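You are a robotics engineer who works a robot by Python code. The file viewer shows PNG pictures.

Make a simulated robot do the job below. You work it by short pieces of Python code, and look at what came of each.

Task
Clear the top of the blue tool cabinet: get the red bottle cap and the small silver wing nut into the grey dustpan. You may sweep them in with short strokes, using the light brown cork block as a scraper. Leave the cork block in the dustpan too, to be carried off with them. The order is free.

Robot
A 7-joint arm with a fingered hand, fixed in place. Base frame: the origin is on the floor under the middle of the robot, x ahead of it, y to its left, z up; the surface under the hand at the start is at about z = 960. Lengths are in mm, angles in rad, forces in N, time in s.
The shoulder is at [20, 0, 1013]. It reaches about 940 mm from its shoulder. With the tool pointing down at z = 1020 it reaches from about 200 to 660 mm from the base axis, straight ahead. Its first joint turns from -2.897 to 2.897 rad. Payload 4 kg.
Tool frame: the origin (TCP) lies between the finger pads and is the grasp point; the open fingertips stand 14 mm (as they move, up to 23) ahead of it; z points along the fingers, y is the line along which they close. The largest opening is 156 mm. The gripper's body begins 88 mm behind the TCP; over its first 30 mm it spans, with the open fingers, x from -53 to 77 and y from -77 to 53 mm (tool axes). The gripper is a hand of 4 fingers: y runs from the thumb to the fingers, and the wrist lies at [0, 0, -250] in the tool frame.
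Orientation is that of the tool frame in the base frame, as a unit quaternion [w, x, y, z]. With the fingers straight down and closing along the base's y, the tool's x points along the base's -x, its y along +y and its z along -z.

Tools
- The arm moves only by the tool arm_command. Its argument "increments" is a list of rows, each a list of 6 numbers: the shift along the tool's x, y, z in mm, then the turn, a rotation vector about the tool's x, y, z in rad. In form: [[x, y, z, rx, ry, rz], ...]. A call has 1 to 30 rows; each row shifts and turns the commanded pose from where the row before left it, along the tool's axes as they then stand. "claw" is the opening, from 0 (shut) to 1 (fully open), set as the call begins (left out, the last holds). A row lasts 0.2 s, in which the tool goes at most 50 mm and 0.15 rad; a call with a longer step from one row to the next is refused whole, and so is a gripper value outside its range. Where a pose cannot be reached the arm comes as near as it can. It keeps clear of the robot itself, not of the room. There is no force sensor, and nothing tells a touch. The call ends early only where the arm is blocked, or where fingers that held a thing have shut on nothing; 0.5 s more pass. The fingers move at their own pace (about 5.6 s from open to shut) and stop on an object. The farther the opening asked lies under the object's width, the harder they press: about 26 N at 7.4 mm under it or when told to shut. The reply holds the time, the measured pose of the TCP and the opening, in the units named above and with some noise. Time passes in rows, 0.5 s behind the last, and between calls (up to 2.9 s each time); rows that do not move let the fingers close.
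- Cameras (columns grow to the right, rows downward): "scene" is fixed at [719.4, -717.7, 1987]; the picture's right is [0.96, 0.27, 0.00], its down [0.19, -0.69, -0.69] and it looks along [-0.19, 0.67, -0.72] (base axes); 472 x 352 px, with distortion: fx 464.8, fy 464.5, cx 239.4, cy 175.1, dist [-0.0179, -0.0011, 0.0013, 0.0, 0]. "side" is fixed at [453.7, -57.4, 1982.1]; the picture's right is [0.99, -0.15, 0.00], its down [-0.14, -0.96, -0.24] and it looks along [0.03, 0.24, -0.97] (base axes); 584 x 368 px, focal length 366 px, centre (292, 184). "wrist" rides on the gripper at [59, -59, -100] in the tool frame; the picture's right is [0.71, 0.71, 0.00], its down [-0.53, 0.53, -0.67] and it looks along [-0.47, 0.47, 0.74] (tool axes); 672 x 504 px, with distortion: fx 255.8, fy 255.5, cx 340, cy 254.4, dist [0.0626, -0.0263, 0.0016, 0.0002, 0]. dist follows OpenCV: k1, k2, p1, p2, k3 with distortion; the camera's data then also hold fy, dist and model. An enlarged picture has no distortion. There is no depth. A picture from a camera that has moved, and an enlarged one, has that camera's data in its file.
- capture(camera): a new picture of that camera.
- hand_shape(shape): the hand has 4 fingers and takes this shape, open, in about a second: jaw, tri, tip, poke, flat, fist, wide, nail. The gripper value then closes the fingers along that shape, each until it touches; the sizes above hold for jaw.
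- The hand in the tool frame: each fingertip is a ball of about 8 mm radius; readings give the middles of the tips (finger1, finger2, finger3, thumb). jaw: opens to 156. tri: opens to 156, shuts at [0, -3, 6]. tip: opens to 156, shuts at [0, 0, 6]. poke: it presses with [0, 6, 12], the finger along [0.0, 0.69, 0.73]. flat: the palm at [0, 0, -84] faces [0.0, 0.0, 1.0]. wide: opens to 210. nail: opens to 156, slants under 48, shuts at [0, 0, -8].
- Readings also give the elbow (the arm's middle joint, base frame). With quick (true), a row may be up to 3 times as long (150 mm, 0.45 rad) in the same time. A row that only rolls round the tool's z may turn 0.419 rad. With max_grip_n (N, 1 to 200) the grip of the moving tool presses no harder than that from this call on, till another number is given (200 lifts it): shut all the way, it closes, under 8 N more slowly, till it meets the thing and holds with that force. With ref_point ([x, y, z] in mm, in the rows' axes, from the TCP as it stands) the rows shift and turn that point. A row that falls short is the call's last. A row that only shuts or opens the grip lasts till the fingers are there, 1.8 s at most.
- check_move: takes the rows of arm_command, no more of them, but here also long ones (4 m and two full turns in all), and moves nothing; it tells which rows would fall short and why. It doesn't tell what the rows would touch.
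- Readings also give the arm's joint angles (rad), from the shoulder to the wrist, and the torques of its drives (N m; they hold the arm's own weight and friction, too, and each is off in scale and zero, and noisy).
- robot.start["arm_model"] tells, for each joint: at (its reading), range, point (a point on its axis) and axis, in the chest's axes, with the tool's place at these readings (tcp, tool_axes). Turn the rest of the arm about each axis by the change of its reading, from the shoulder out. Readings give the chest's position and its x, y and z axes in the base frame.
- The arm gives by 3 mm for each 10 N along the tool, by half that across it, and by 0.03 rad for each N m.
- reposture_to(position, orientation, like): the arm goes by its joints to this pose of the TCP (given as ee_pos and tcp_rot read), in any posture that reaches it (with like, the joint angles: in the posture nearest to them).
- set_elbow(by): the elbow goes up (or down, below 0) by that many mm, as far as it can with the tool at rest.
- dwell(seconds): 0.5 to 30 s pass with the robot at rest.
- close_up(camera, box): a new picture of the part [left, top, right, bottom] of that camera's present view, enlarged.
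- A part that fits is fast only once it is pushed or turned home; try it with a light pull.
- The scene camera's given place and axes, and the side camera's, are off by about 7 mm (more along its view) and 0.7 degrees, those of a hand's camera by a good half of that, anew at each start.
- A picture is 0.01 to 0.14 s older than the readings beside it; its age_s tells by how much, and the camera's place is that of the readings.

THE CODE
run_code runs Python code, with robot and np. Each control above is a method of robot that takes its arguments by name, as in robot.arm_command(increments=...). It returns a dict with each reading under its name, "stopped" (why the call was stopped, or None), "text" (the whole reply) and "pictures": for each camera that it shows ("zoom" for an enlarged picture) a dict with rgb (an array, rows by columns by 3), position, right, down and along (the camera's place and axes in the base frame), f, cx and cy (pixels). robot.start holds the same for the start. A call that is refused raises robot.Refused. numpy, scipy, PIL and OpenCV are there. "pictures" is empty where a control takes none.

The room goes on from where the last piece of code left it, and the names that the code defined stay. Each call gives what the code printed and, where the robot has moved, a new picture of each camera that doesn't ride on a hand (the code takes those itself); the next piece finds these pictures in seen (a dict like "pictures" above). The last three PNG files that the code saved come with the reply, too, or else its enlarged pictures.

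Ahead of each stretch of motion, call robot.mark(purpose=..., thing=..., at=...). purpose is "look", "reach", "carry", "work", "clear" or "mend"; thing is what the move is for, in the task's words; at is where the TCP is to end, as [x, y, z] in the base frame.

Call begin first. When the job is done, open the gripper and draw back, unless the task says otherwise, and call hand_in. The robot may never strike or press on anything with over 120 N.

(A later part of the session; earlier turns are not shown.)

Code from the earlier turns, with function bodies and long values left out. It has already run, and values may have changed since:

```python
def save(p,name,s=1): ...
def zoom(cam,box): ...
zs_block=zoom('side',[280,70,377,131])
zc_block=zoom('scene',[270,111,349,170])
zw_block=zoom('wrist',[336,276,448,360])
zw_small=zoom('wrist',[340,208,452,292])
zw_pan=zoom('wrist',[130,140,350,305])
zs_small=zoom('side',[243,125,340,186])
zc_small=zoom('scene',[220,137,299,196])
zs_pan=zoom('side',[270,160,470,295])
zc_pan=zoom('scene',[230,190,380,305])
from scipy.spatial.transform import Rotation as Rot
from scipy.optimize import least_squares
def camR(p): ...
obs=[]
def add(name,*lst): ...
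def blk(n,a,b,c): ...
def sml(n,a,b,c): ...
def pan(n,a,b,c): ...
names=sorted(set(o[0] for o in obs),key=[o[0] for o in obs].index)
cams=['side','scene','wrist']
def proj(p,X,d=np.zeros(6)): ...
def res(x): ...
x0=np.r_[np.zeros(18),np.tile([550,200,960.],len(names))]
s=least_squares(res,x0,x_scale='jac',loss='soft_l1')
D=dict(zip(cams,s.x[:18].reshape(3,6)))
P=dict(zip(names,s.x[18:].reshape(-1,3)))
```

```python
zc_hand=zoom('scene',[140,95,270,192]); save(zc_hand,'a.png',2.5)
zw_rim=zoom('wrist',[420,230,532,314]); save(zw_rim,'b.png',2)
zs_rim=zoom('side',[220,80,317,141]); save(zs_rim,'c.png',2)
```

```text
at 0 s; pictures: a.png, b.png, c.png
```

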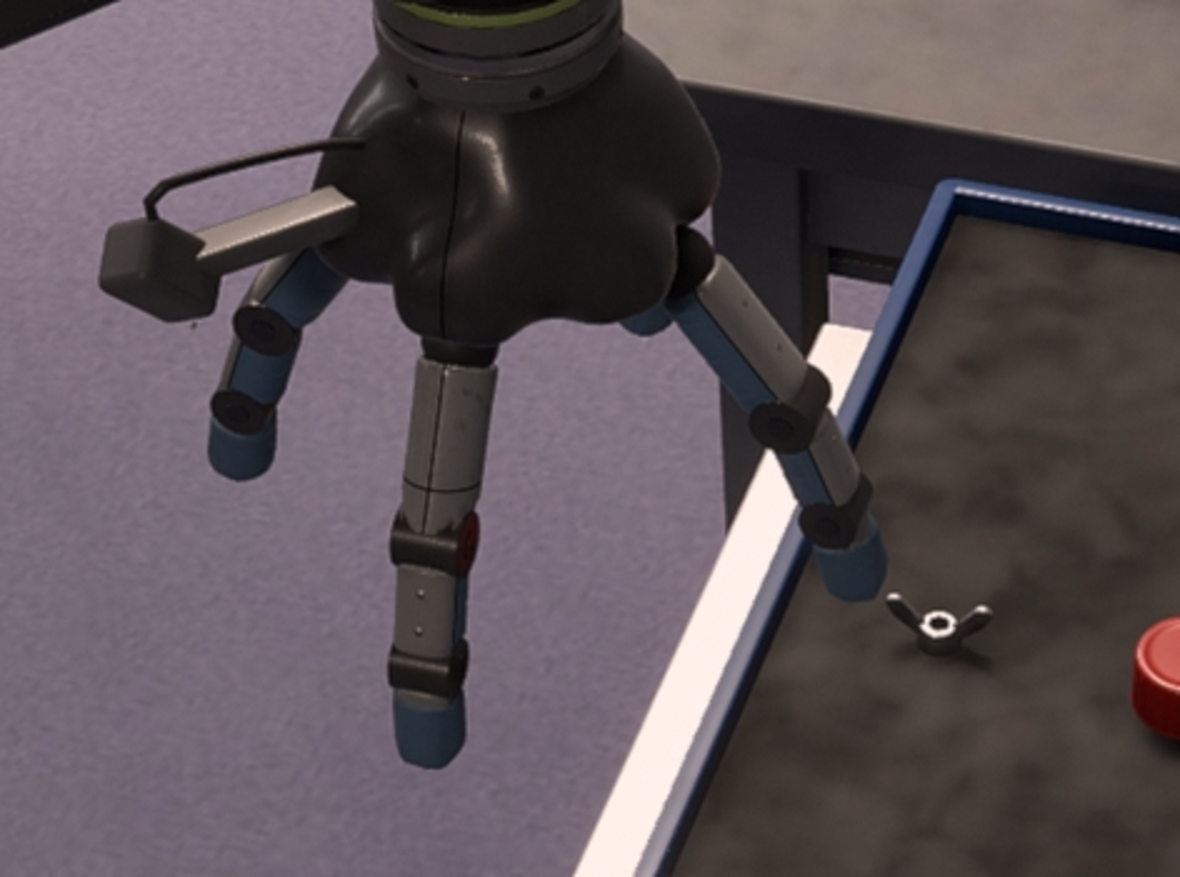

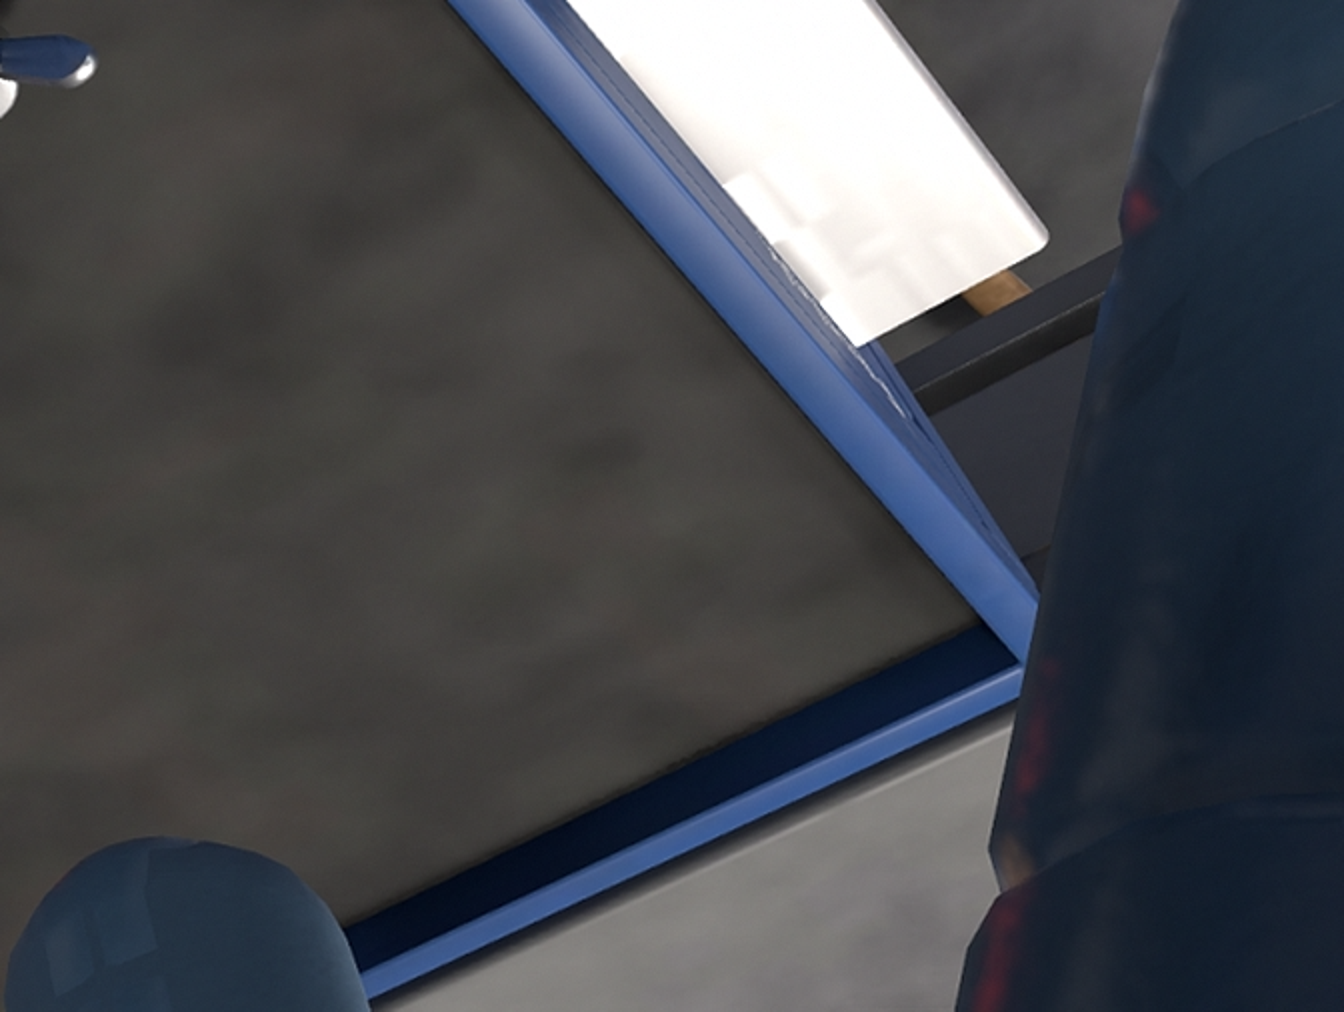

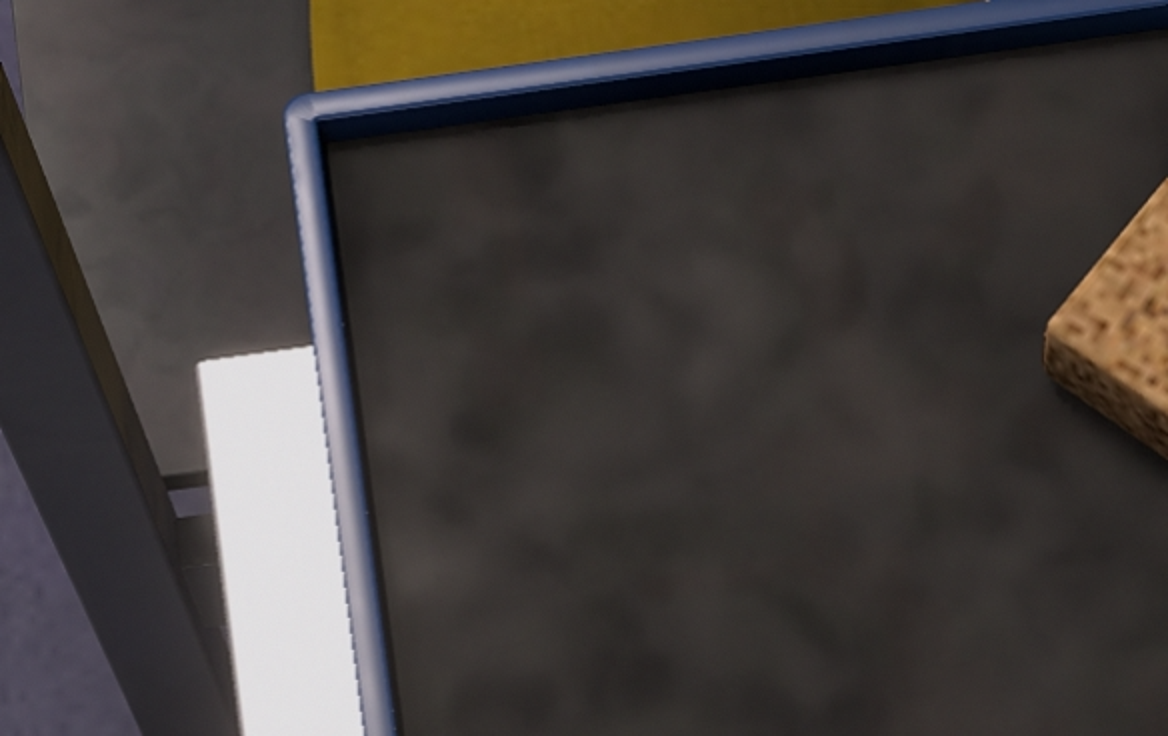

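```python
add('rimTop',('side',zs_rim,2,(317,121)),('scene',zc_hand,2.5,(953,195)),('wrist',zw_rim,2,(1021,663)))
add('rimBot',('side',zs_rim,2,(326,142)),('scene',zc_hand,2.5,(955,214)))
names=sorted(set(o[0] for o in obs),key=[o[0] for o in obs].index)
def res2(x):
    Pp=dict(zip(names,x[18:].reshape(-1,3))); r=[res(x)]
    for grp,sg in ((['lipF','lipN','backNb'],.4),(['lipF','lipN','Bb','Ab','Cb','rimBot'],1.0),(['rib%d'%i for i in range(7)],.4),(list('ABCD'),.8),(['wtF','wtN'],.3),(['backF','backN','kinkF'],.6)):
        z=np.array([Pp[n][2] for n in grp]); r.append((z-z.mean())/sg)
    return np.concatenate(r)
s=least_squares(res2,np.r_[np.zeros(18),np.tile([550,200,960.],len(names))],x_scale='jac',loss='soft_l1')
D=dict(zip(cams,s.x[:18].reshape(3,6))); P=dict(zip(names,s.x[18:].reshape(-1,3)))
for c in cams: print(c,D[c][:3],np.degrees(D[c][3:]))
for n in names: print(n,P[n])
def onz(p,uv,z,cam,s=2):
    d=D[cam]; R=camR(p); R2=R@Rot.from_rotvec(d[3:]).as_matrix(); c=p['position']+R@d[:3]
    v=R2@np.array([(uv[0]/s-p['cx'])/p['f'],(uv[1]/s-p['cy'])/p['f'],1]); return c+v*(z-c[2])/v[2]
print('rim foot',onz(zs_small,(102,10),970,'side'),onz(zs_small,(178,600),970,'side'))
print('rim top inner (wrist)',onz(zw_small,(1157,2),984,'wrist'),onz(zw_small,(1342,215),984,'wrist'))
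print('cap dia',np.linalg.norm(onz(zs_small,(675,360),985,'side')-onz(zs_small,(838,360),985,'side')))
print('nut span',onz(zs_small,(307,403),986,'side'),onz(zs_small,(460,372),986,'side'))
def q2R(q): return Rot.from_quat([q[1],q[2],q[3],q[0]]).as_matrix()
R0=np.array([[-1,0,0],[0,1,0],[0,0,-1.]])
def Rz(a): return Rot.from_euler('z',a,degrees=True).as_matrix()
def handR(phi,th,k=0):
    # block long axis at phi (deg); hand diagonal along it; tilt th outward
    R=Rz(phi-45+90*k)@R0
    n=np.array([np.sin(np.radians(phi)),-np.cos(np.radians(phi)),0])
    return Rot.from_rotvec(n*np.radians(th)).as_matrix()@R
def rows_from(p,R,poses):
    rows=[]
    for p2,R2 in poses:
        rows.append([float(v) for v in np.r_[R.T@(np.asarray(p2)-p),Rot.from_matrix(R.T@R2).as_rotvec()]]); p,R=np.asarray(p2,float),R2
    return rows
cp=np.array(robot.start['ee_pos'],float); cR=q2R(robot.start['tcp_rot'])
def ev(phi): return np.array([np.cos(np.radians(phi)),np.sin(np.radians(phi)),0])
def nv(phi): return np.array([np.sin(np.radians(phi)),-np.cos(np.radians(phi)),0])
E=(P['A']+P['B'])/2; ZS=970
for th in (6,7,8,9,10,12):
    R=handR(43.6,th); H=np.r_[E[:2],ZS+17]+6*ev(43.6); T=H-13.7*R[:,2]
    print(th,R[:,2],T,np.linalg.norm(T-250*R[:,2]-[20.6,0,1013.5]))
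    print(robot.check_move(increments=rows_from(cp,cR,[(T-60*ev(43.6)+[0,0,55],R),(T,R)]))['text'])
```

```text
side [-1.    1.11  0.85] [-0.09 -0.1   0.16]
scene [-0.31  0.04 -1.35] [ 0.04 -0.3  -0.06]
wrist [-0.02  0.46  0.98] [ 0.4  -0.03 -0.02]
A [564.03 403.82 992.92]
B [605.06 360.55 993.44]
C [682.53 434.62 994.54]
D [640.99 478.28 993.88]
Bb [607.2  360.65 966.95]
Ab [564.33 404.42 966.8 ]
Cb [683.51 434.03 967.47]
cap [538.8  264.51 987.56]
nut [449.43 268.13 975.16]
w1 [433.43 267.6  983.4 ]
w2 [464.96 269.26 984.32]
lipF [713.11 206.52 966.81]
lipN [508.13  82.18 966.75]
wtF [719.59 195.92 969.96]
wtN [513.96  71.76 969.96]
rib0 [588.78   8.23 970.65]
rib1 [614.05  23.65 970.66]
rib2 [639.54  38.85 970.69]
rib3 [665.13  54.3  970.7 ]
rib4 [690.52  69.58 970.67]
rib5 [716.02  85.02 970.65]
rib6 [741.29  99.99 970.6 ]
crestF [732.43 169.52 973.78]
footF [734.95 166.43 971.48]
backF [ 822.4    24.11 1014.17]
backN [ 618.11 -100.55 1014.25]
backNb [ 617.75 -100.64  966.77]
kinkF [ 797.91   66.76 1014.29]
hole [ 777.72 -132.67 1024.66]
rimTop [393.35 494.49 974.93]
rimBot [394.41 492.81 966.84]
rim foot [394.37 379.38 970.  ] [393.85 227.39 970.  ]
rim top inner (wrist) [392.01 233.51 984.  ] [391.99 280.26 984.  ]
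cap dia 38.71782158350543
nut span [431.1  266.26 986.  ] [468.02 268.48 986.  ]
6 [ 0.08  0.07 -0.99] [ 587.85  385.33 1000.62] 700.8308834292116
would fall short: row 1, 2 (row 1: joint 1 at its end (1 is at the shoulder); short by 129.0 mm and 0.017 rad; no clear posture reaches the last pose from here; it does with the tool turned by [0.175, -0.192, 0.0] rad about the base axes)
fingertips at the last pose, as now bent (base frame): [[502.0, 387.0, 988.0], [590.0, 471.0, 1000.0], [674.0, 383.0, 1000.0], [586.0, 299.0, 988.0]]
7 [ 0.09  0.08 -0.99] [ 587.68  385.17 1000.6 ] 696.4131336684468
would fall short: row 1, 2 (row 1: joint 1 at its end (1 is at the shoulder); short by 123.0 mm and 0.035 rad; no clear posture reaches the last pose from here; it does with the tool turned by [0.175, -0.192, 0.0] rad about the base axes)
fingertips at the last pose, as now bent (base frame): [[502.0, 387.0, 987.0], [589.0, 470.0, 1001.0], [673.0, 382.0, 1001.0], [586.0, 299.0, 987.0]]
8 [ 0.1   0.1  -0.99] [ 587.51  385.01 1000.57] 691.9798242328087
would fall short: row 1, 2 (row 1: joint 1 at its end (1 is at the shoulder); short by 118.0 mm and 0.035 rad; another posture of the arm reaches the last pose)
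fingertips at the last pose, as now bent (base frame): [[502.0, 387.0, 986.0], [589.0, 470.0, 1002.0], [673.0, 382.0, 1002.0], [586.0, 299.0, 986.0]]
9 [ 0.11  0.11 -0.99] [ 587.34  384.84 1000.53] 687.5320176489038
would fall short: row 1, 2 (row 1: joint 1 at its end (1 is at the shoulder); short by 113.0 mm and 0.035 rad; another posture of the arm reaches the last pose)
fingertips at the last pose, as now bent (base frame): [[502.0, 387.0, 985.0], [589.0, 470.0, 1003.0], [673.0, 382.0, 1004.0], [586.0, 299.0, 985.0]]
10 [ 0.13  0.12 -0.98] [ 587.17  384.68 1000.49] 683.0707988282769
would fall short: row 1, 2 (row 1: joint 1 at its end (1 is at the shoulder); short by 106.0 mm and 0.035 rad; another posture of the arm reaches the last pose)
fingertips at the last pose, as now bent (base frame): [[502.0, 387.0, 983.0], [589.0, 470.0, 1004.0], [673.0, 382.0, 1004.0], [586.0, 299.0, 983.0]]
12 [ 0.15  0.14 -0.98] [ 586.83  384.36 1000.4 ] 674.1125792817079
would fall short: row 1, 2 (row 1: joint 1 at its end (1 is at the shoulder); short by 93.0 mm and 0.035 rad; another posture of the arm reaches the last pose)
fingertips at the last pose, as now bent (base frame): [[502.0, 387.0, 981.0], [588.0, 469.0, 1006.0], [672.0, 381.0, 1006.0], [586.0, 299.0, 981.0]]
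at 0 s; pictures: scene, side
```

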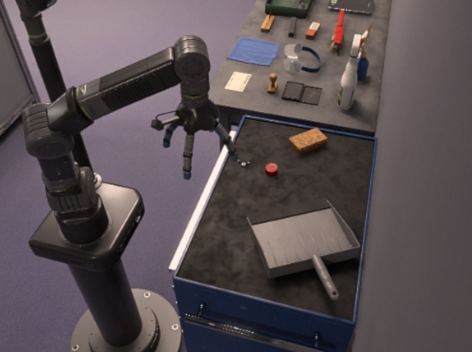

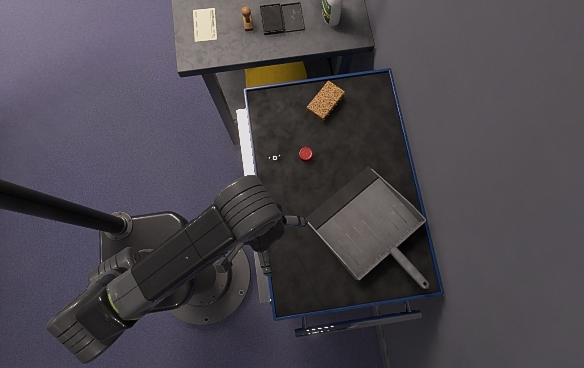

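```python
am=robot.start['arm_model']; Q0=np.array(am['at']); RNG=np.array(am['range']); PT=np.array(am['point']); AX=np.array(am['axis']); AX/=np.linalg.norm(AX,axis=1)[:,None]
CH=np.array(robot.start['chest position'])
def fk(q,full=False):
    R=np.eye(3); t=np.zeros(3); pts=[]
    for i in range(7):
        pts.append(R@PT[i]+t+CH)
        Ri=Rot.from_rotvec(AX[i]*(q[i]-Q0[i])).as_matrix(); ti=PT[i]-Ri@PT[i]
        t=R@ti+t; R=R@Ri
    p=R@np.array(am['tcp'])+t+CH; Rt=R@np.array(am['tool_axes']).T
    return (p,Rt,np.array(pts)) if full else (p,Rt)
def ik(p,R,q0,w=0.0):
    def f(q):
        a,b=fk(q); return np.r_[a-p,300*Rot.from_matrix(b.T@R).as_rotvec(),w*(q-q0)]
    s=least_squares(f,np.clip(q0,RNG[:,0]+1e-3,RNG[:,1]-1e-3),bounds=(RNG[:,0],RNG[:,1]),max_nfev=60)
    return s.x,np.linalg.norm(s.fun[:6])
for q4 in (0.035,0.1,0.2,0.3,0.4,0.5,0.6):
    q=Q0.copy(); q[3]=q4; pts=fk(q,True)[2]; print(q4,np.linalg.norm(pts[5]-pts[1]))
ZS=966.8
R=handR(43.7,9); H=np.r_[E[:2],ZS+17]+6*ev(43.7); T=H-13.7*R[:,2]
Tpre=T-60*ev(43.7)+[0,0,90]
rng=np.random.default_rng(0); sols=[]
for i in range(120):
    q,e=ik(Tpre,R,rng.uniform(RNG[:,0],RNG[:,1]))
    if e<0.5: sols.append(q)
sols=sorted(sols,key=lambda q:(q[1]>0,q[2]))
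for q in sols: print(q,fk(q,True)[2][3])
```

```text
0.035 691.1049464649255
0.1 692.7733824652247
0.2 693.9155089698414
0.3 693.3285206035002
0.4 691.0138980584456
0.5 686.9774804756318
0.6 681.2294523469295
[ 2.86 -0.74 -2.44  0.75  2.68 -1.6   2.34] [ 245.82   90.13 1233.89]
[ 2.86 -0.74 -2.44  0.75  2.68 -1.6   2.34] [ 246.01   89.96 1233.76]
[ 2.16 -1.2   1.15  0.75 -1.44 -1.99  1.8 ] [ 214.72  228.86 1145.13]
[ 2.12 -0.97  1.71  0.75 -2.01 -1.78  1.84] [ 194.28  211.51 1193.74]
[ 2.13 -0.94  1.79  0.75 -2.09 -1.75  1.85] [ 193.08  206.89 1200.16]
[ 2.13 -0.93  1.79  0.75 -2.09 -1.75  1.85] [ 193.06  206.78 1200.29]
[ 2.15 -0.89  1.92  0.75 -2.2  -1.72  1.87] [ 192.17  199.52 1208.82]
[ 2.15 -0.87  1.96  0.75 -2.24 -1.71  1.88] [ 192.08  196.88 1211.56]
[ 2.18 -0.84  2.06  0.75 -2.33 -1.68  1.9 ] [ 192.27  190.59 1217.45]
[ 2.18 -0.84  2.08  0.75 -2.34 -1.68  1.91] [ 192.34  189.68 1218.25]
[ 2.18 -0.83  2.09  0.75 -2.35 -1.68  1.91] [ 192.38  189.17 1218.68]
[ 2.2  -0.81  2.16  0.75 -2.41 -1.66  1.93] [ 192.94  184.38 1222.54]
[ 2.27 -0.76  2.38  0.75 -2.58 -1.62  1.98] [ 195.98  170.17 1231.87]
[-0.98  1.2  -1.98  0.75 -1.45 -1.99  1.8 ] [ 214.22  228.83 1145.94]
[-1.01  1.12 -1.8   0.75 -1.64 -1.91  1.8 ] [ 205.19  225.98 1162.66]
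[-1.02  0.97 -1.44  0.75 -2.   -1.78  1.83] [ 194.44  212.01 1193.01]
[-1.02  0.97 -1.44  0.75 -2.   -1.78  1.83] [ 194.37  211.81 1193.31]
[-1.02  0.96 -1.42  0.75 -2.02 -1.78  1.84] [ 193.99  210.63 1195.05]
[-0.98  0.86 -1.15  0.75 -2.27 -1.7   1.89] [ 192.07  195.03 1213.38]
[-0.97  0.85 -1.11  0.75 -2.3  -1.69  1.9 ] [ 192.16  192.44 1215.82]
[-0.97  0.85 -1.11  0.75 -2.3  -1.69  1.9 ] [ 192.16  192.33 1215.92]
[-0.96  0.83 -1.04  0.75 -2.36 -1.67  1.91] [ 192.5   187.93 1219.72]
[-0.95  0.83 -1.03  0.75 -2.37 -1.67  1.91] [ 192.55  187.47 1220.1 ]
[-0.91  0.78 -0.85  0.75 -2.51 -1.63  1.96] [ 194.49  176.03 1228.38]
[-0.82  0.72 -0.59  0.75 -2.7  -1.6   2.02] [ 199.3   159.83 1236.93]
[-0.76  0.7  -0.44  0.75 -2.81 -1.58  2.06] [ 203.12  150.3  1240.43]
[-0.73  0.7  -0.39  0.75 -2.85 -1.58  2.07] [ 204.53  147.17 1241.35]
[-0.37  0.7   0.46  0.75  2.86 -1.58  2.28] [ 234.48  101.55 1240.11]
[-0.33  0.72  0.57  0.75  2.78 -1.59  2.31] [ 239.84   95.86 1237.45]
[-0.32  0.72  0.58  0.75  2.77 -1.59  2.31] [ 240.22   95.48 1237.24]
[-0.31  0.73  0.62  0.75  2.75 -1.59  2.32] [ 241.83   93.89 1236.33]
[-0.28  0.75  0.72  0.75  2.67 -1.6   2.34] [ 246.64   89.41 1233.33]
[-0.21  0.79  0.92  0.75  2.52 -1.63  2.39] [ 256.95   81.17 1225.54]
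[-0.17  0.84  1.07  0.75  2.39 -1.66  2.43] [ 265.02   76.02 1218.18]
[-0.15  0.88  1.19  0.75  2.28 -1.69  2.46] [ 272.13   72.46 1210.72]
[-0.14  0.9   1.24  0.75  2.24 -1.7   2.47] [ 274.79   71.38 1207.69]
[-0.12  0.97  1.43  0.75  2.07 -1.76  2.5 ] [ 285.37   68.66 1194.06]
[-0.12  0.99  1.49  0.75  2.02 -1.78  2.51] [ 288.41   68.41 1189.6 ]
[-0.11  1.05  1.63  0.75  1.87 -1.83  2.53] [ 295.84   69.12 1177.46]
[-0.12  1.08  1.71  0.75  1.8  -1.86  2.54] [ 299.43   70.31 1170.75]
at 0 s; pictures: none, as the robot has not moved
```

```python
def ik5(p,R,q0,q5):
    def f(q):
        a,b=fk(q); return np.r_[a-p,300*Rot.from_matrix(b.T@R).as_rotvec(),100*(q[4]-q5)]
    s=least_squares(f,q0,max_nfev=100); return s.x,np.linalg.norm(s.fun)
LC=(P['lipF']+P['lipN'])/2; PHP=np.degrees(np.arctan2(*(P['lipF']-P['lipN'])[[1,0]])); print(LC,PHP)
N=P['nut'].copy(); N[2]=ZS+19
keys=[('grasp',np.r_[E[:2],ZS+17]+6*ev(43.7),43.7),
      ('above start',N-11*ev(24)-44*nv(24)+[0,0,35],24),
      ('start',N-11*ev(24)-44*nv(24),24),
      ('turned',N-11*ev(39)-5*nv(39),39),
      ('lip',N-11*ev(39)+160*nv(39),39),
      ('end',N-11*ev(39)+290*nv(39),35)]
for k in (0,1):
    print('k',k)
    for n,Hh,ph in keys:
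        Rr=handR(ph,9,k); Tt=Hh-13.7*Rr[:,2]
        for q5 in (2.8,2.65,2.5,2.3):
            q,e=ik5(Tt,Rr,np.array([-0.1,0.6,0.8,1.0,q5,-1.6,2.36-1.57*k]),q5)
            print(n,Hh,q,round(e,2),'OUT' if np.any((q<RNG[:,0])|(q>RNG[:,1])) else '')
```

```text
[610.62 144.35 966.78] 31.24047623569527
k 0
grasp [588.88 386.33 983.8 ] [-0.47  0.98  0.43  0.51  2.8  -1.53  2.27] 0.0 
grasp [588.88 386.33 983.8 ] [-0.43  1.    0.6   0.51  2.65 -1.55  2.3 ] 0.0 
grasp [588.88 386.33 983.8 ] [-0.39  1.03  0.77  0.51  2.5  -1.57  2.33] 0.0 
grasp [588.88 386.33 983.8 ] [-0.35  1.07  0.99  0.51  2.3  -1.6   2.37] 0.0 
above start [ 421.49  303.86 1020.8 ] [ 0.15  0.31  1.    1.6   2.8  -1.24  2.84] 0.0 
above start [ 421.49  303.86 1020.8 ] [ 0.3   0.42  1.24  1.6   2.65 -1.28  2.94] 0.0 
above start [ 421.49  303.86 1020.8 ] [ 0.36  0.55  1.41  1.6   2.5  -1.34  3.04] 0.0 OUT
above start [ 421.49  303.86 1020.8 ] [ 0.38  0.73  1.59  1.6   2.3  -1.45  3.16] 0.0 OUT
start [421.49 303.86 985.8 ] [ 0.1   0.32  0.93  1.67  2.8  -1.14  2.84] 0.0 
start [421.49 303.86 985.8 ] [ 0.26  0.42  1.17  1.67  2.65 -1.19  2.95] 0.0 
start [421.49 303.86 985.8 ] [ 0.35  0.54  1.35  1.67  2.5  -1.25  3.05] 0.0 OUT
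start [421.49 303.86 985.8 ] [ 0.39  0.72  1.53  1.67  2.3  -1.36  3.18] 0.0 OUT
turned [437.74 265.1  985.8 ] [ 0.36  0.34  1.11  1.71  2.8  -1.13  2.49] 0.0 
turned [437.74 265.1  985.8 ] [ 0.47  0.46  1.3   1.71  2.65 -1.18  2.6 ] 0.0 
turned [437.74 265.1  985.8 ] [ 0.53  0.58  1.45  1.71  2.5  -1.24  2.71] 0.0 
turned [437.74 265.1  985.8 ] [ 0.54  0.77  1.6   1.71  2.3  -1.35  2.84] 0.0 
lip [541.58 136.87 985.8 ] [ 0.46  0.46  0.92  1.52  2.8  -1.19  2.15] 0.0 
lip [541.58 136.87 985.8 ] [ 0.58  0.56  1.12  1.52  2.65 -1.23  2.25] 0.0 
lip [541.58 136.87 985.8 ] [ 0.65  0.67  1.29  1.52  2.5  -1.29  2.34] 0.0 
lip [541.58 136.87 985.8 ] [ 0.69  0.83  1.48  1.52  2.3  -1.39  2.46] 0.0 
end [623.39  35.84 985.8 ] [ 0.4   0.64  0.7   1.18  2.8  -1.3   1.98] 0.0 
end [623.39  35.84 985.8 ] [ 0.5   0.71  0.9   1.18  2.65 -1.34  2.06] 0.0 
end [623.39  35.84 985.8 ] [ 0.57  0.79  1.08  1.18  2.5  -1.38  2.13] 0.0 
end [623.39  35.84 985.8 ] [ 0.64  0.91  1.31  1.18  2.3  -1.46  2.21] 0.0 
k 1
grasp [588.88 386.33 983.8 ] [-0.47  0.98  0.43  0.51  2.8  -1.53  0.7 ] 0.0 
grasp [588.88 386.33 983.8 ] [-0.43  1.    0.6   0.51  2.65 -1.55  0.73] 0.0 
grasp [588.88 386.33 983.8 ] [-0.39  1.03  0.77  0.51  2.5  -1.57  0.76] 0.0 
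grasp [588.88 386.33 983.8 ] [-0.35  1.07  0.99  0.51  2.3  -1.6   0.8 ] 0.0 
above start [ 421.49  303.86 1020.8 ] [ 0.15  0.31  1.    1.6   2.8  -1.24  1.26] 0.0 
above start [ 421.49  303.86 1020.8 ] [ 0.3   0.42  1.24  1.6   2.65 -1.28  1.37] 0.0 
above start [ 421.49  303.86 1020.8 ] [ 0.36  0.55  1.41  1.6   2.5  -1.34  1.47] 0.0 
above start [ 421.49  303.86 1020.8 ] [ 0.38  0.73  1.59  1.6   2.3  -1.45  1.59] 0.0 
start [421.49 303.86 985.8 ] [ 0.1   0.32  0.93  1.67  2.8  -1.14  1.27] 0.0 
start [421.49 303.86 985.8 ] [ 0.26  0.42  1.17  1.67  2.65 -1.19  1.38] 0.0 
start [421.49 303.86 985.8 ] [ 0.35  0.54  1.35  1.67  2.5  -1.25  1.48] 0.0 
start [421.49 303.86 985.8 ] [ 0.39  0.72  1.53  1.67  2.3  -1.36  1.6 ] 0.0 
turned [437.74 265.1  985.8 ] [ 0.36  0.34  1.11  1.71  2.8  -1.13  0.92] 0.0 
turned [437.74 265.1  985.8 ] [ 0.47  0.46  1.3   1.71  2.65 -1.18  1.03] 0.0 
turned [437.74 265.1  985.8 ] [ 0.52  0.58  1.44  1.71  2.5  -1.24  1.14] 0.0 
turned [437.74 265.1  985.8 ] [ 0.54  0.77  1.6   1.71  2.3  -1.35  1.27] 0.0 
lip [541.58 136.87 985.8 ] [ 0.46  0.47  0.92  1.52  2.8  -1.19  0.58] 0.0 
lip [541.58 136.87 985.8 ] [ 0.58  0.56  1.12  1.52  2.65 -1.23  0.68] 0.0 
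lip [541.58 136.87 985.8 ] [ 0.65  0.67  1.29  1.52  2.5  -1.29  0.77] 0.0 
lip [541.58 136.87 985.8 ] [ 0.69  0.83  1.48  1.52  2.3  -1.39  0.89] 0.0 
end [623.39  35.84 985.8 ] [ 0.4   0.64  0.7   1.18  2.8  -1.3   0.41] 0.0 
end [623.39  35.84 985.8 ] [ 0.5   0.71  0.9   1.18  2.65 -1.34  0.48] 0.0 
end [623.39  35.84 985.8 ] [ 0.57  0.79  1.08  1.18  2.5  -1.38  0.56] 0.0 
end [623.39  35.84 985.8 ] [ 0.63  0.91  1.3   1.18  2.3  -1.46  0.64] 0.0
at 0 s; pictures: none, as the robot has not moved
```

```python
PHB=43.7; TH=9
Rg=handR(PHB,TH,1); Hg=np.r_[E[:2],ZS+17]+6*ev(PHB); Tg=Hg-13.7*Rg[:,2]
Tpre=Tg-55*ev(PHB)+[0,0,85]
qpre,e=ik5(Tpre,Rg,np.array([-0.3,0.8,0.7,0.75,2.6,-1.6,0.75]),2.6); print(Tpre,qpre,e)
for t in np.linspace(0,1,11):
    p,Rr,pts=fk(Q0+(qpre-Q0)*t,True); print(round(t,1),p,Rr[:,2],pts[3])
```

```text
[ 547.57  346.85 1082.33] [-0.26  0.79  0.79  0.73  2.6  -1.61  0.79] 3.0399769910672723e-13
0.0 [ 407.7   41.1 1227.8] [ 0.  0. -1.] [ 102.1  -84.7 1319.5]
0.1 [ 393.98   73.33 1279.3 ] [ 0.18 -0.05 -0.98] [  72.57  -56.05 1332.25]
0.2 [ 383.03  118.22 1311.57] [ 0.31 -0.11 -0.94] [  54.12  -20.42 1338.92]
0.3 [ 379.83  170.98 1322.25] [ 0.41 -0.17 -0.9 ] [  48.33   18.25 1339.58]
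0.4 [ 386.75  225.09 1311.71] [ 0.45 -0.21 -0.87] [  55.45   55.77 1334.59]
0.5 [ 403.29  274.16 1283.05] [ 0.47 -0.23 -0.85] [  74.44   88.2  1324.52]
0.6 [ 426.91  313.46 1241.56] [ 0.44 -0.23 -0.87] [ 103.19  112.22 1310.14]
0.7 [ 454.49  340.58 1194.02] [ 0.39 -0.2  -0.9 ] [ 138.83  125.39 1292.25]
0.8 [ 483.82  355.07 1147.58] [ 0.3  -0.13 -0.94] [ 178.06  126.28 1271.7 ]
0.9 [ 514.45  357.3  1108.75] [ 0.21 -0.03 -0.98] [ 217.46  114.42 1249.21]
1.0 [ 547.57  346.85 1082.33] [ 0.11  0.11 -0.99] [ 253.77   90.23 1225.4 ]
at 0 s; pictures: none, as the robot has not moved
```

```python
def R2q(R):
    q=Rot.from_matrix(R).as_quat(); return [float(q[3]),float(q[0]),float(q[1]),float(q[2])]
robot.mark(purpose='reach',thing='light brown cork block',at=[float(v) for v in Tg])
r=robot.reposture_to(position=[float(v) for v in Tpre],orientation=R2q(Rg),like=[float(v) for v in qpre])
print(r['text']); last=r; cp,cR=Tpre.copy(),Rg.copy()
w1=robot.capture(camera='wrist')['pictures']['wrist']; save(w1,'w.png',2)
print({a:b for a,b in w1.items() if a!='rgb'})
```

```text
time: 5.0
ee_pos: [547.0, 346.1, 1082.6]
tcp_rot: [0.079, -0.696, 0.713, -0.001]
finger_gap: 156.0
shape: jaw
fingertips: [[85.6, 0.0, 6.2], [-0.3, 86.2, 5.8], [-85.7, 0.0, 6.2], [-0.4, -86.2, 5.9]]
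joint angles: [-0.257, 0.791, 0.813, 0.724, 2.585, -1.618, 0.794]
joint torques: [0.91, -26.08, 4.51, -4.76, 0.15, 0.33, 0.09]
elbow: [252.9, 90.6, 1223.0]
chest position: [0.6, -0.1, 1013.5]
chest axes: [[1.0, 0.0, 0.0], [0.0, 1.0, 0.0], [0.0, 0.0, 1.0]]
{'position': array([ 593.3,  275.1, 1181.7]), 'right': array([-0.72, -0.68, -0.16]), 'down': array([-0.59,  0.47,  0.66]), 'along': array([-0.38,  0.57, -0.73]), 'f': 255.8, 'cx': 340.0, 'cy': 254.4, 'fy': 255.5, 'dist': array([ 0.06, -0.03,  0.  ,  0.  ,  0.  ]), 'model': 'radial', 'age_s': 0.104}
at 5 s; pictures: scene, side, w.png
```

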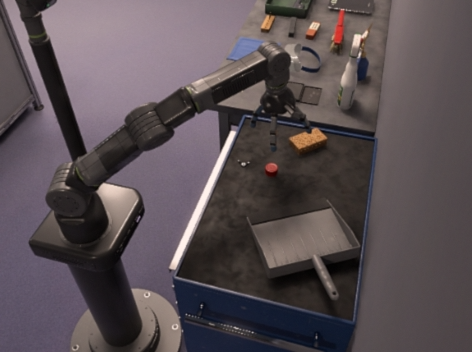

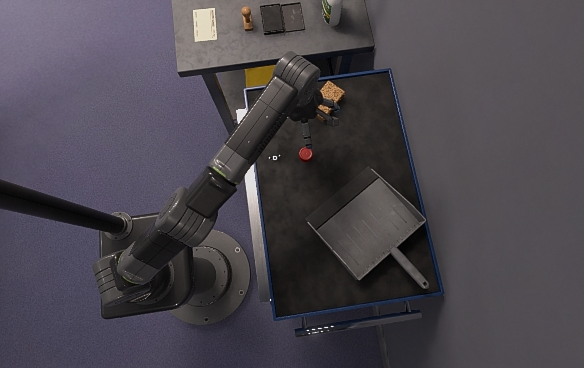

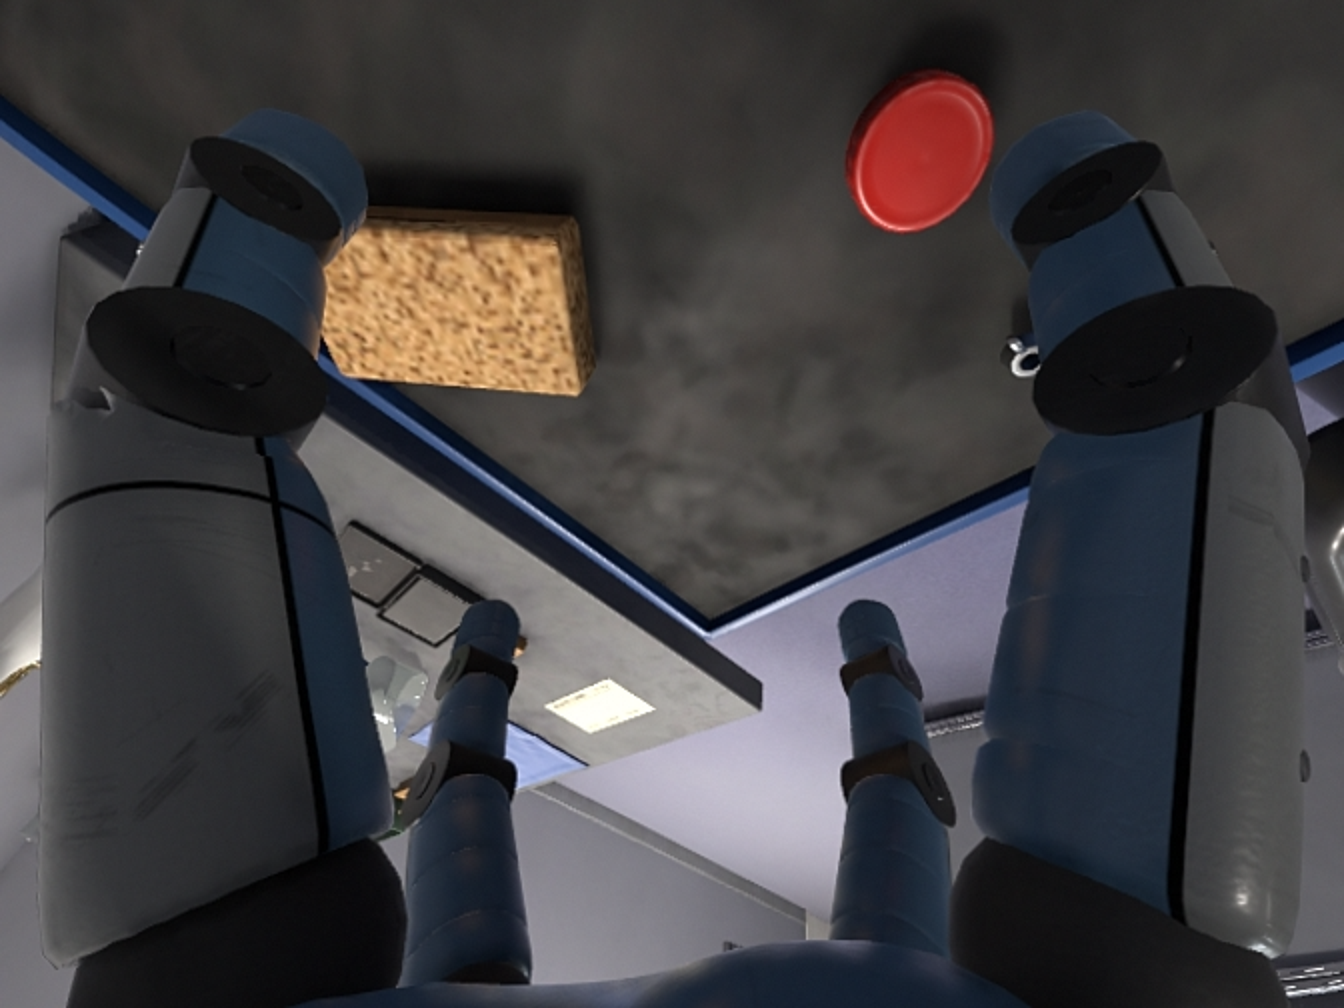

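```python
z1a=zoom('wrist',[150,85,320,212]); save(z1a,'a.png',2)
z1b=zoom('wrist',[350,20,590,200]); save(z1b,'b.png',2)
z1c=zoom('wrist',[300,270,412,354]); save(z1c,'c.png',2)
for n in ['A','B','D','Ab','Bb']: print(n,2*proj(z1a,P[n],D['wrist']))
for n in ['cap','nut','w2']: print(n,2*proj(z1b,P[n],D['wrist']))
for n in ['rimTop','rimBot']: print(n,2*proj(z1c,P[n],D['wrist']))
for p in (w1,z1a,z1b,z1c): print(p['position'],p['along']*100)
```

```text
A [1159.81  915.58]
B [1084.63  316.21]
D [242.57 850.84]
Ab [1217.7   804.63]
Bb [1150.8   221.47]
cap [668.05 375.07]
nut [972.33 922.23]
w2 [933.37 876.77]
rimTop [715.87 573.39]
rimBot [727.34 505.04]
[ 593.3  275.1 1181.7] [-37.52  56.55 -73.45]
[ 593.3  275.1 1181.7] [-37.52  56.55 -73.45]
[ 593.3  275.1 1181.7] [-37.52  56.55 -73.45]
[ 593.3  275.1 1181.7] [-37.52  56.55 -73.45]
at 5 s; pictures: a.png, b.png, c.png
```

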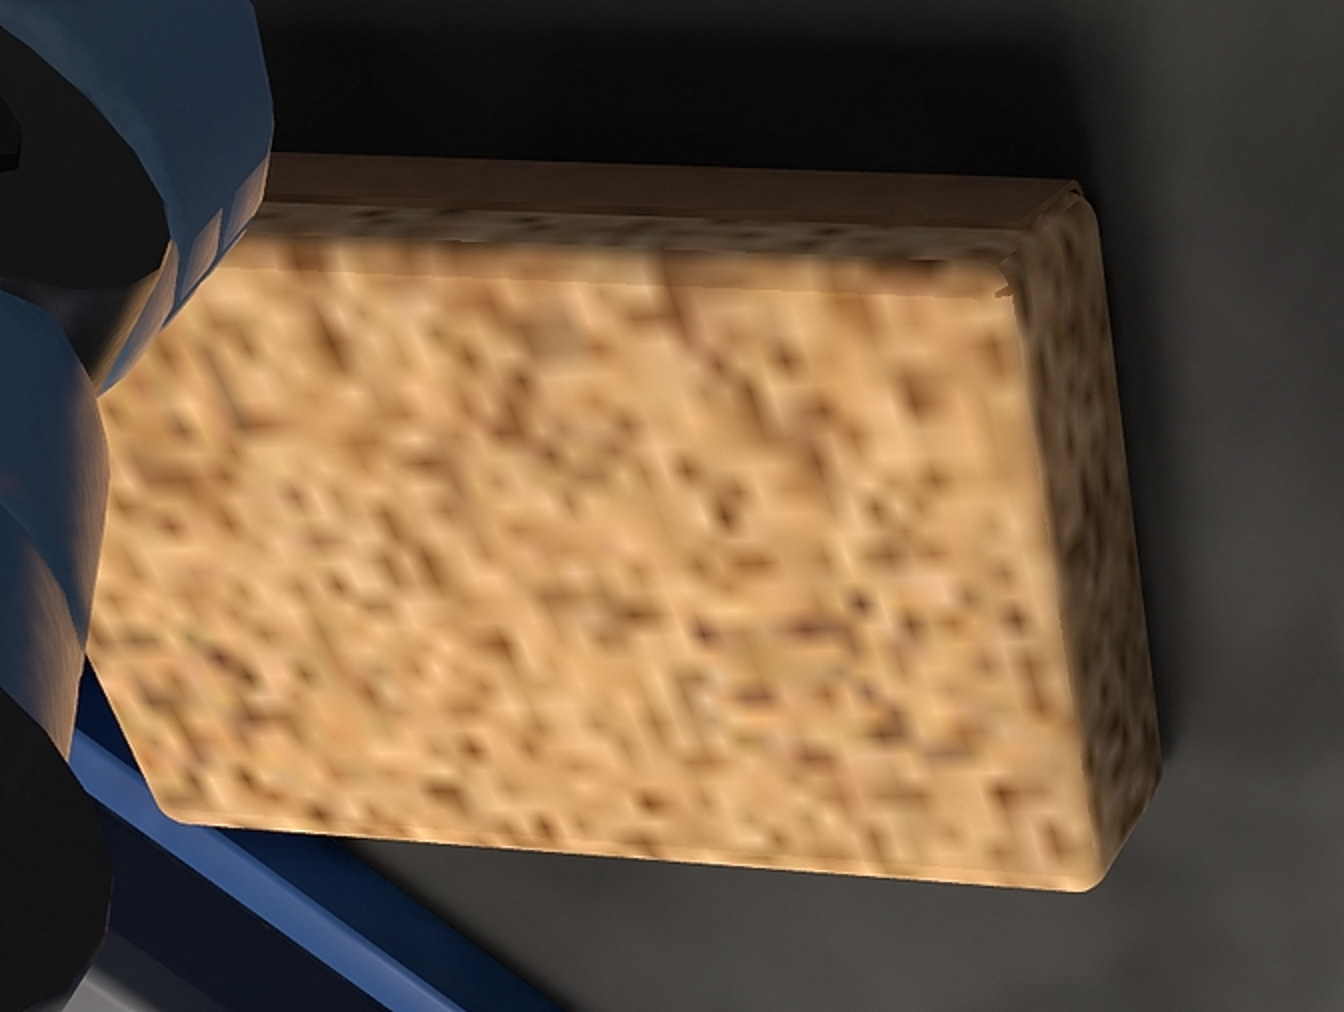

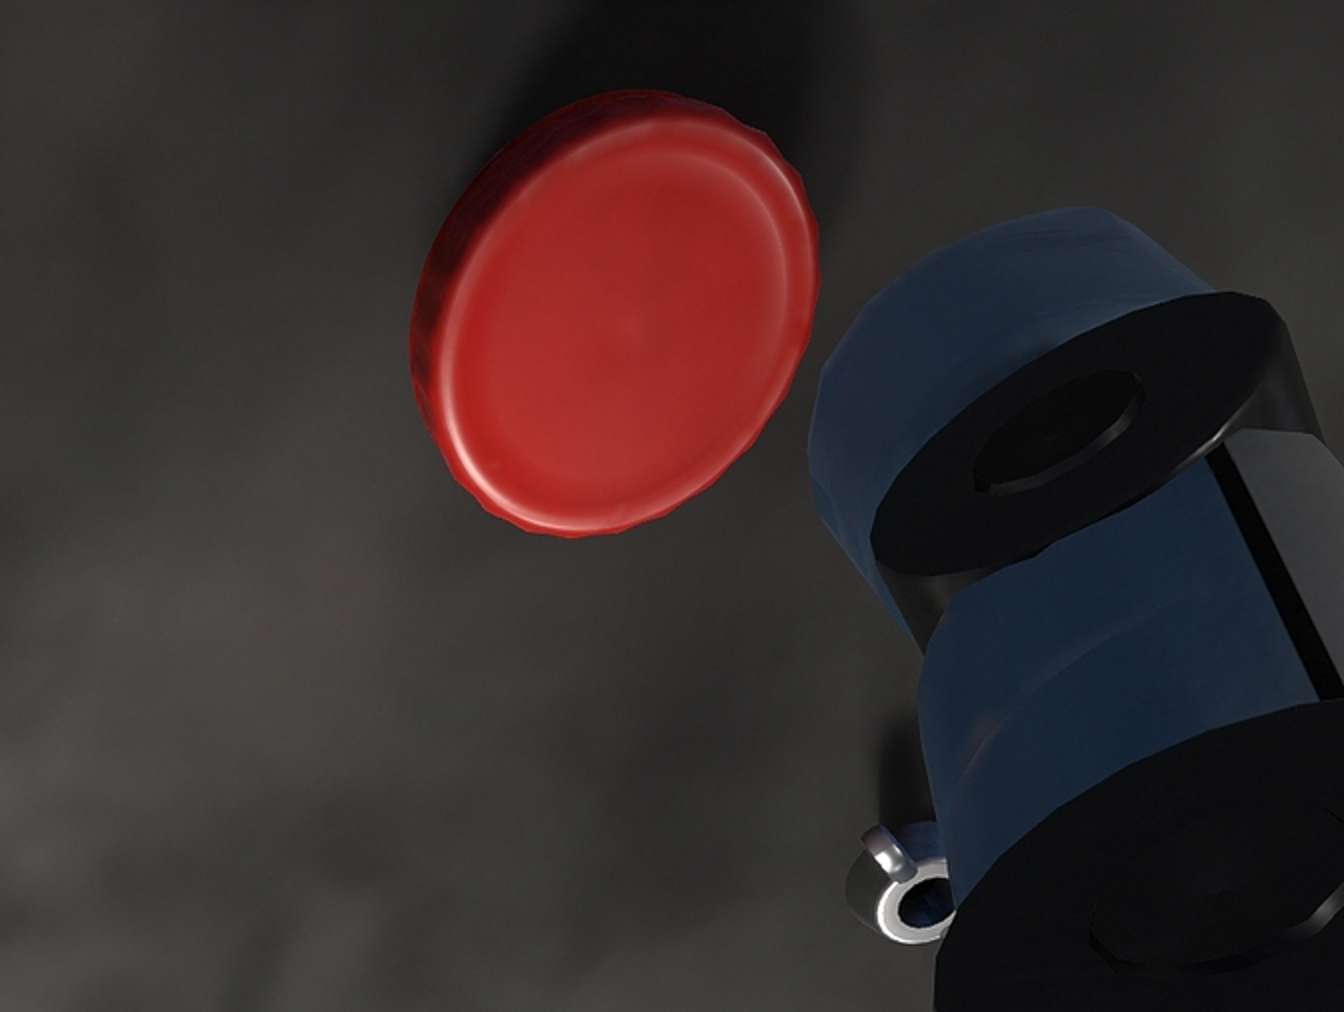

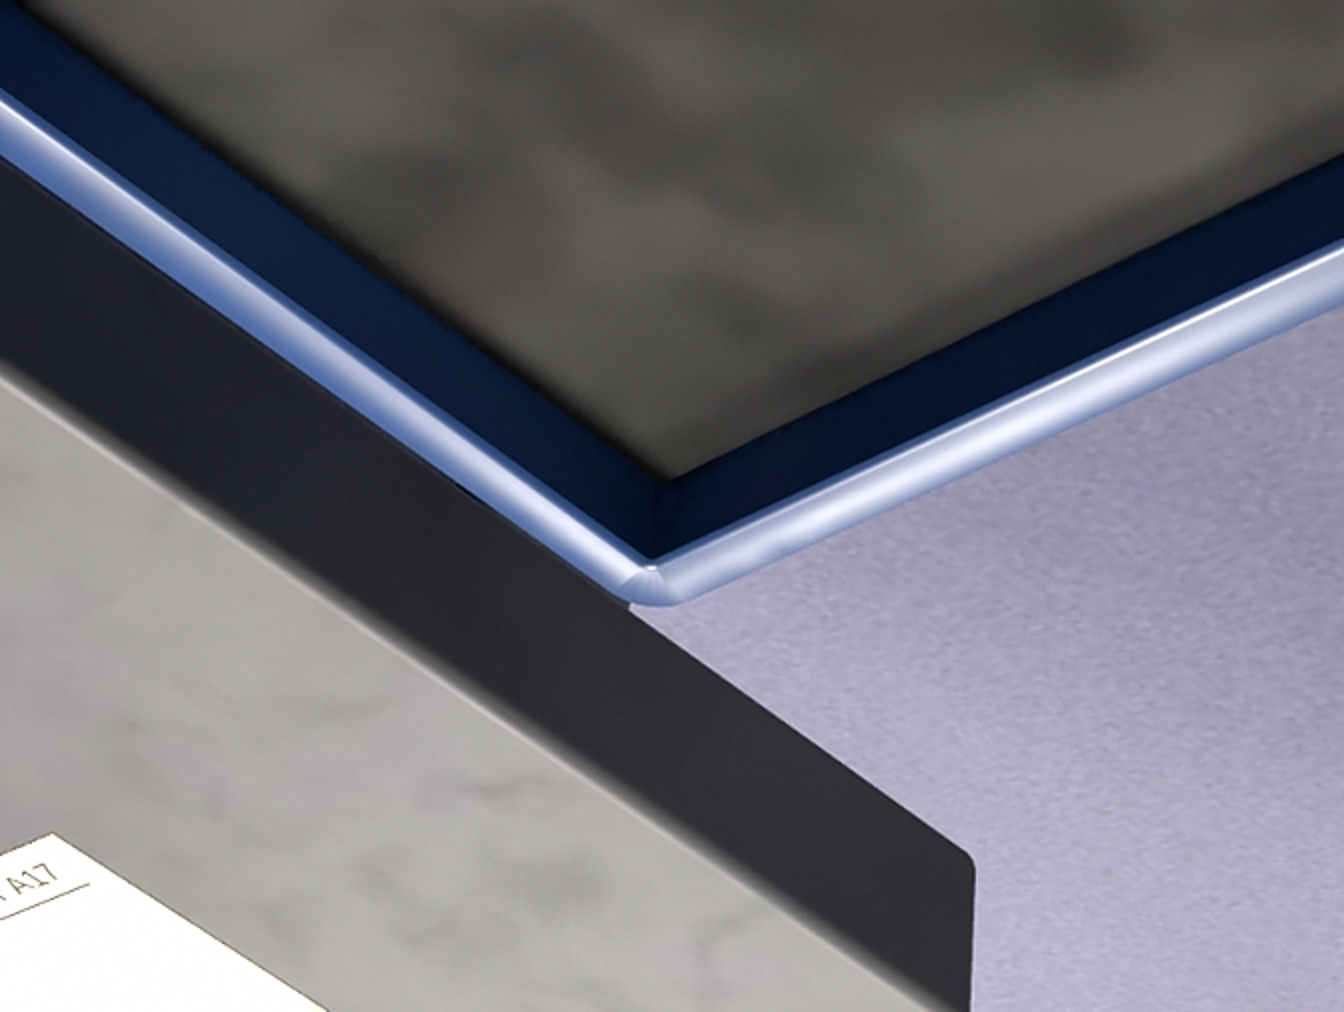

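```python
for n,uv in dict(A=(1097,887),B=(1010,268),D=(168,821),Ab=(1161,780),Bb=(1085,183)).items(): add(n,('wrist',z1a,2,uv))
for n,uv in dict(cap=(625,330),nut=(926,901),w2=(884,855)).items(): add(n,('wrist',z1b,2,uv))
for n,uv in dict(rimTop=(651,560),rimBot=(665,482)).items(): add(n,('wrist',z1c,2,uv))
def BA(verbose=True,wsig=1.0):
    global D,P,DP
    names=sorted(set(o[0] for o in obs),key=[o[0] for o in obs].index)
    key=lambda p:tuple(np.round(p['position'],0))
    poses=sorted(set(key(o[2]) for o in obs if o[1]=='wrist')); npz=len(poses)
    def un(x): return dict(zip(cams,x[:18].reshape(3,6))),dict(zip(poses,x[18:18+6*npz].reshape(-1,6))),dict(zip(names,x[18+6*npz:].reshape(-1,3)))
    def rr(n,c,p,uv,Dd,Dp,Pp):
        return proj(p,Pp[n],Dd[c]+(Dp[key(p)] if c=='wrist' else 0))-uv
    def f(x):
        Dd,Dp,Pp=un(x); r=[]
        for n,c,p,uv in obs:
            mm=0.8 if n in ('A','B','C','D','Ab','Bb','Cb','w1','w2','rimTop','rimBot') else 0.25
            sg=np.hypot(0.5,mm*p['f']/np.linalg.norm(P[n]-p['position']))
            r.append(rr(n,c,p,uv,Dd,Dp,Pp)/sg)
        for c in cams: r.append(Dd[c]/((0.55*wsig if c=='wrist' else 1)*np.array([4,4,8,.007,.007,.007])))
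        for k in poses: r.append(Dp[k]/np.array([.6,.6,.6,.002,.002,.002]))
        for grp,sg in ((['lipF','lipN','backNb'],.4),(['lipF','lipN','Bb','Ab','Cb','rimBot'],1.0),(['rib%d'%i for i in range(7)],.4),(list('ABCD'),.8),(['wtF','wtN'],.3),(['backF','backN','kinkF'],.6)):
            z=np.array([Pp[n][2] for n in grp]); r.append((z-z.mean())/sg)
        return np.concatenate(r)
    s=least_squares(f,np.r_[np.zeros(18+6*npz),np.concatenate([P[n] for n in names])],x_scale='jac',max_nfev=30)
    D,DP,P=un(s.x); print('cost',s.cost,len(s.fun)-len(s.x))
    cov=np.linalg.inv(s.jac.T@s.jac); sd=un(np.sqrt(np.diag(cov)))[2]
    for c in cams: print(c,D[c][:3],np.degrees(D[c][3:]))
    for k in poses: print(k,DP[k][:3],np.degrees(DP[k][3:]))
    for n in names:
        if verbose or n in('Bb','lipN'): print(n,P[n],sd[n],[float(np.round(np.linalg.norm(rr(m,c,p,uv,D,DP,P)),1)) for m,c,p,uv in obs if m==n])
BA(False,0.2); BA()
```

```text
cost 33.98715842152566 126
side [-0.56  0.88 -4.5 ] [0.05 0.07 0.31]
scene [-1.49  1.42 -8.98] [ 0.11 -0.08 -0.03]
wrist [-0.11  0.48  1.62] [ 0.02 -0.01  0.02]
(np.float64(348.0), np.float64(-18.0), np.float64(1326.0)) [-0.66  0.58  0.05] [ 0.09 -0.12  0.1 ]
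(np.float64(593.0), np.float64(275.0), np.float64(1182.0)) [0.46 0.3  0.7 ] [0.07 0.06 0.  ]
Bb [612.25 363.96 966.48] [0.93 1.16 1.51] [0.1, 1.2, 1.1, 2.7]
lipN [511.83  83.64 965.61] [0.76 0.83 1.35] [0.6, 0.5]
cost 24.3222723873043 126
side [-0.04 -0.07  2.45] [ 0.08 -0.03  0.27]
scene [0.13 0.94 0.98] [ 0.13 -0.15 -0.02]
wrist [0.64 2.42 5.02] [0.32 0.03 0.06]
(np.float64(348.0), np.float64(-18.0), np.float64(1326.0)) [-0.1   0.29 -0.18] [ 0.03 -0.04  0.07]
(np.float64(593.0), np.float64(275.0), np.float64(1182.0)) [ 0.14 -0.11  0.27] [ 0.06  0.05 -0.05]
A [567.43 407.91 992.13] [1.31 1.57 3.15] [0.6, 0.7, 1.6, 0.8]
B [608.44 364.58 992.34] [1.4  1.48 3.15] [1.2, 0.3, 0.8, 1.4]
C [686.39 439.26 992.88] [1.74 1.87 3.16] [0.7, 0.7, 1.4]
D [644.78 482.85 992.57] [1.61 1.93 3.15] [1.0, 0.6, 1.4, 0.6]
Bb [610.49 365.09 965.47] [1.43 1.49 3.18] [0.0, 1.2, 1.0, 2.3]
Ab [567.73 408.98 965.37] [1.32 1.58 3.18] [0.9, 0.7, 0.6, 2.4]
Cb [687.36 438.68 965.72] [1.75 1.89 3.19] [0.7, 1.2, 1.0]
cap [542.07 268.24 986.63] [1.12 1.08 2.97] [1.1, 1.0, 1.2, 1.4]
nut [452.54 273.36 972.79] [0.92 1.01 3.  ] [0.7, 0.3, 1.1, 0.8]
w1 [436.58 272.14 981.52] [0.98 1.5  3.39] [0.6, 0.6, 1.4]
w2 [468.08 274.47 981.92] [1.02 1.1  3.07] [1.0, 0.2, 1.1, 1.4]
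lipF [716.49 210.41 965.01] [1.74 1.44 3.08] [0.6, 0.2, 0.6]
lipN [511.04  86.21 964.83] [1.15 1.17 3.07] [0.3, 0.3]
wtF [722.91 199.74 968.27] [1.77 1.45 3.07] [0.2, 0.2, 0.3]
wtN [516.79  75.7  968.24] [1.16 1.18 3.07] [0.5, 0.1, 0.3]
rib0 [591.5   12.01 968.81] [1.41 1.38 3.05] [0.4, 0.2, 0.1]
rib1 [616.81  27.37 968.85] [1.47 1.39 3.05] [0.1, 0.0, 0.1]
rib2 [642.34  42.56 968.93] [1.54 1.4  3.06] [0.3, 0.2, 0.2]
rib3 [667.99  57.97 968.94] [1.62 1.42 3.06] [0.2, 0.0, 0.2]
rib4 [693.46  73.25 968.87] [1.7  1.45 3.06] [0.3, 0.2, 0.2]
rib5 [719.06  88.68 968.84] [1.78 1.48 3.06] [0.3, 0.1, 0.1]
rib6 [744.43 103.68 968.73] [1.87 1.52 3.07] [0.5, 0.2, 0.5]
crestF [735.66 173.22 972.12] [1.81 1.48 3.12] [0.4, 0.2, 0.4]
footF [738.2  170.17 969.77] [1.83 1.49 3.13] [0.2, 0.4, 0.3]
backF [ 825.38   27.46 1012.28] [2.18 1.79 3.06] [0.2, 0.2]
backN [ 620.55  -97.01 1012.4 ] [1.6  1.72 3.04] [0.4, 0.4]
backNb [620.23 -96.98 964.84] [1.64 1.74 3.08] [0.3, 0.2]
kinkF [ 800.96   70.1  1012.62] [2.06 1.65 3.02] [1.1, 0.8, 0.4]
hole [ 780.21 -129.48 1022.65] [2.13 2.03 3.12] [0.2, 0.1]
rimTop [396.72 499.56 973.77] [1.12 1.78 3.24] [0.5, 1.1, 0.2, 2.6]
rimBot [397.87 498.04 965.04] [1.22 1.75 3.19] [0.5, 0.5, 0.6]
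at 5 s; pictures: none, as the robot has not moved
```

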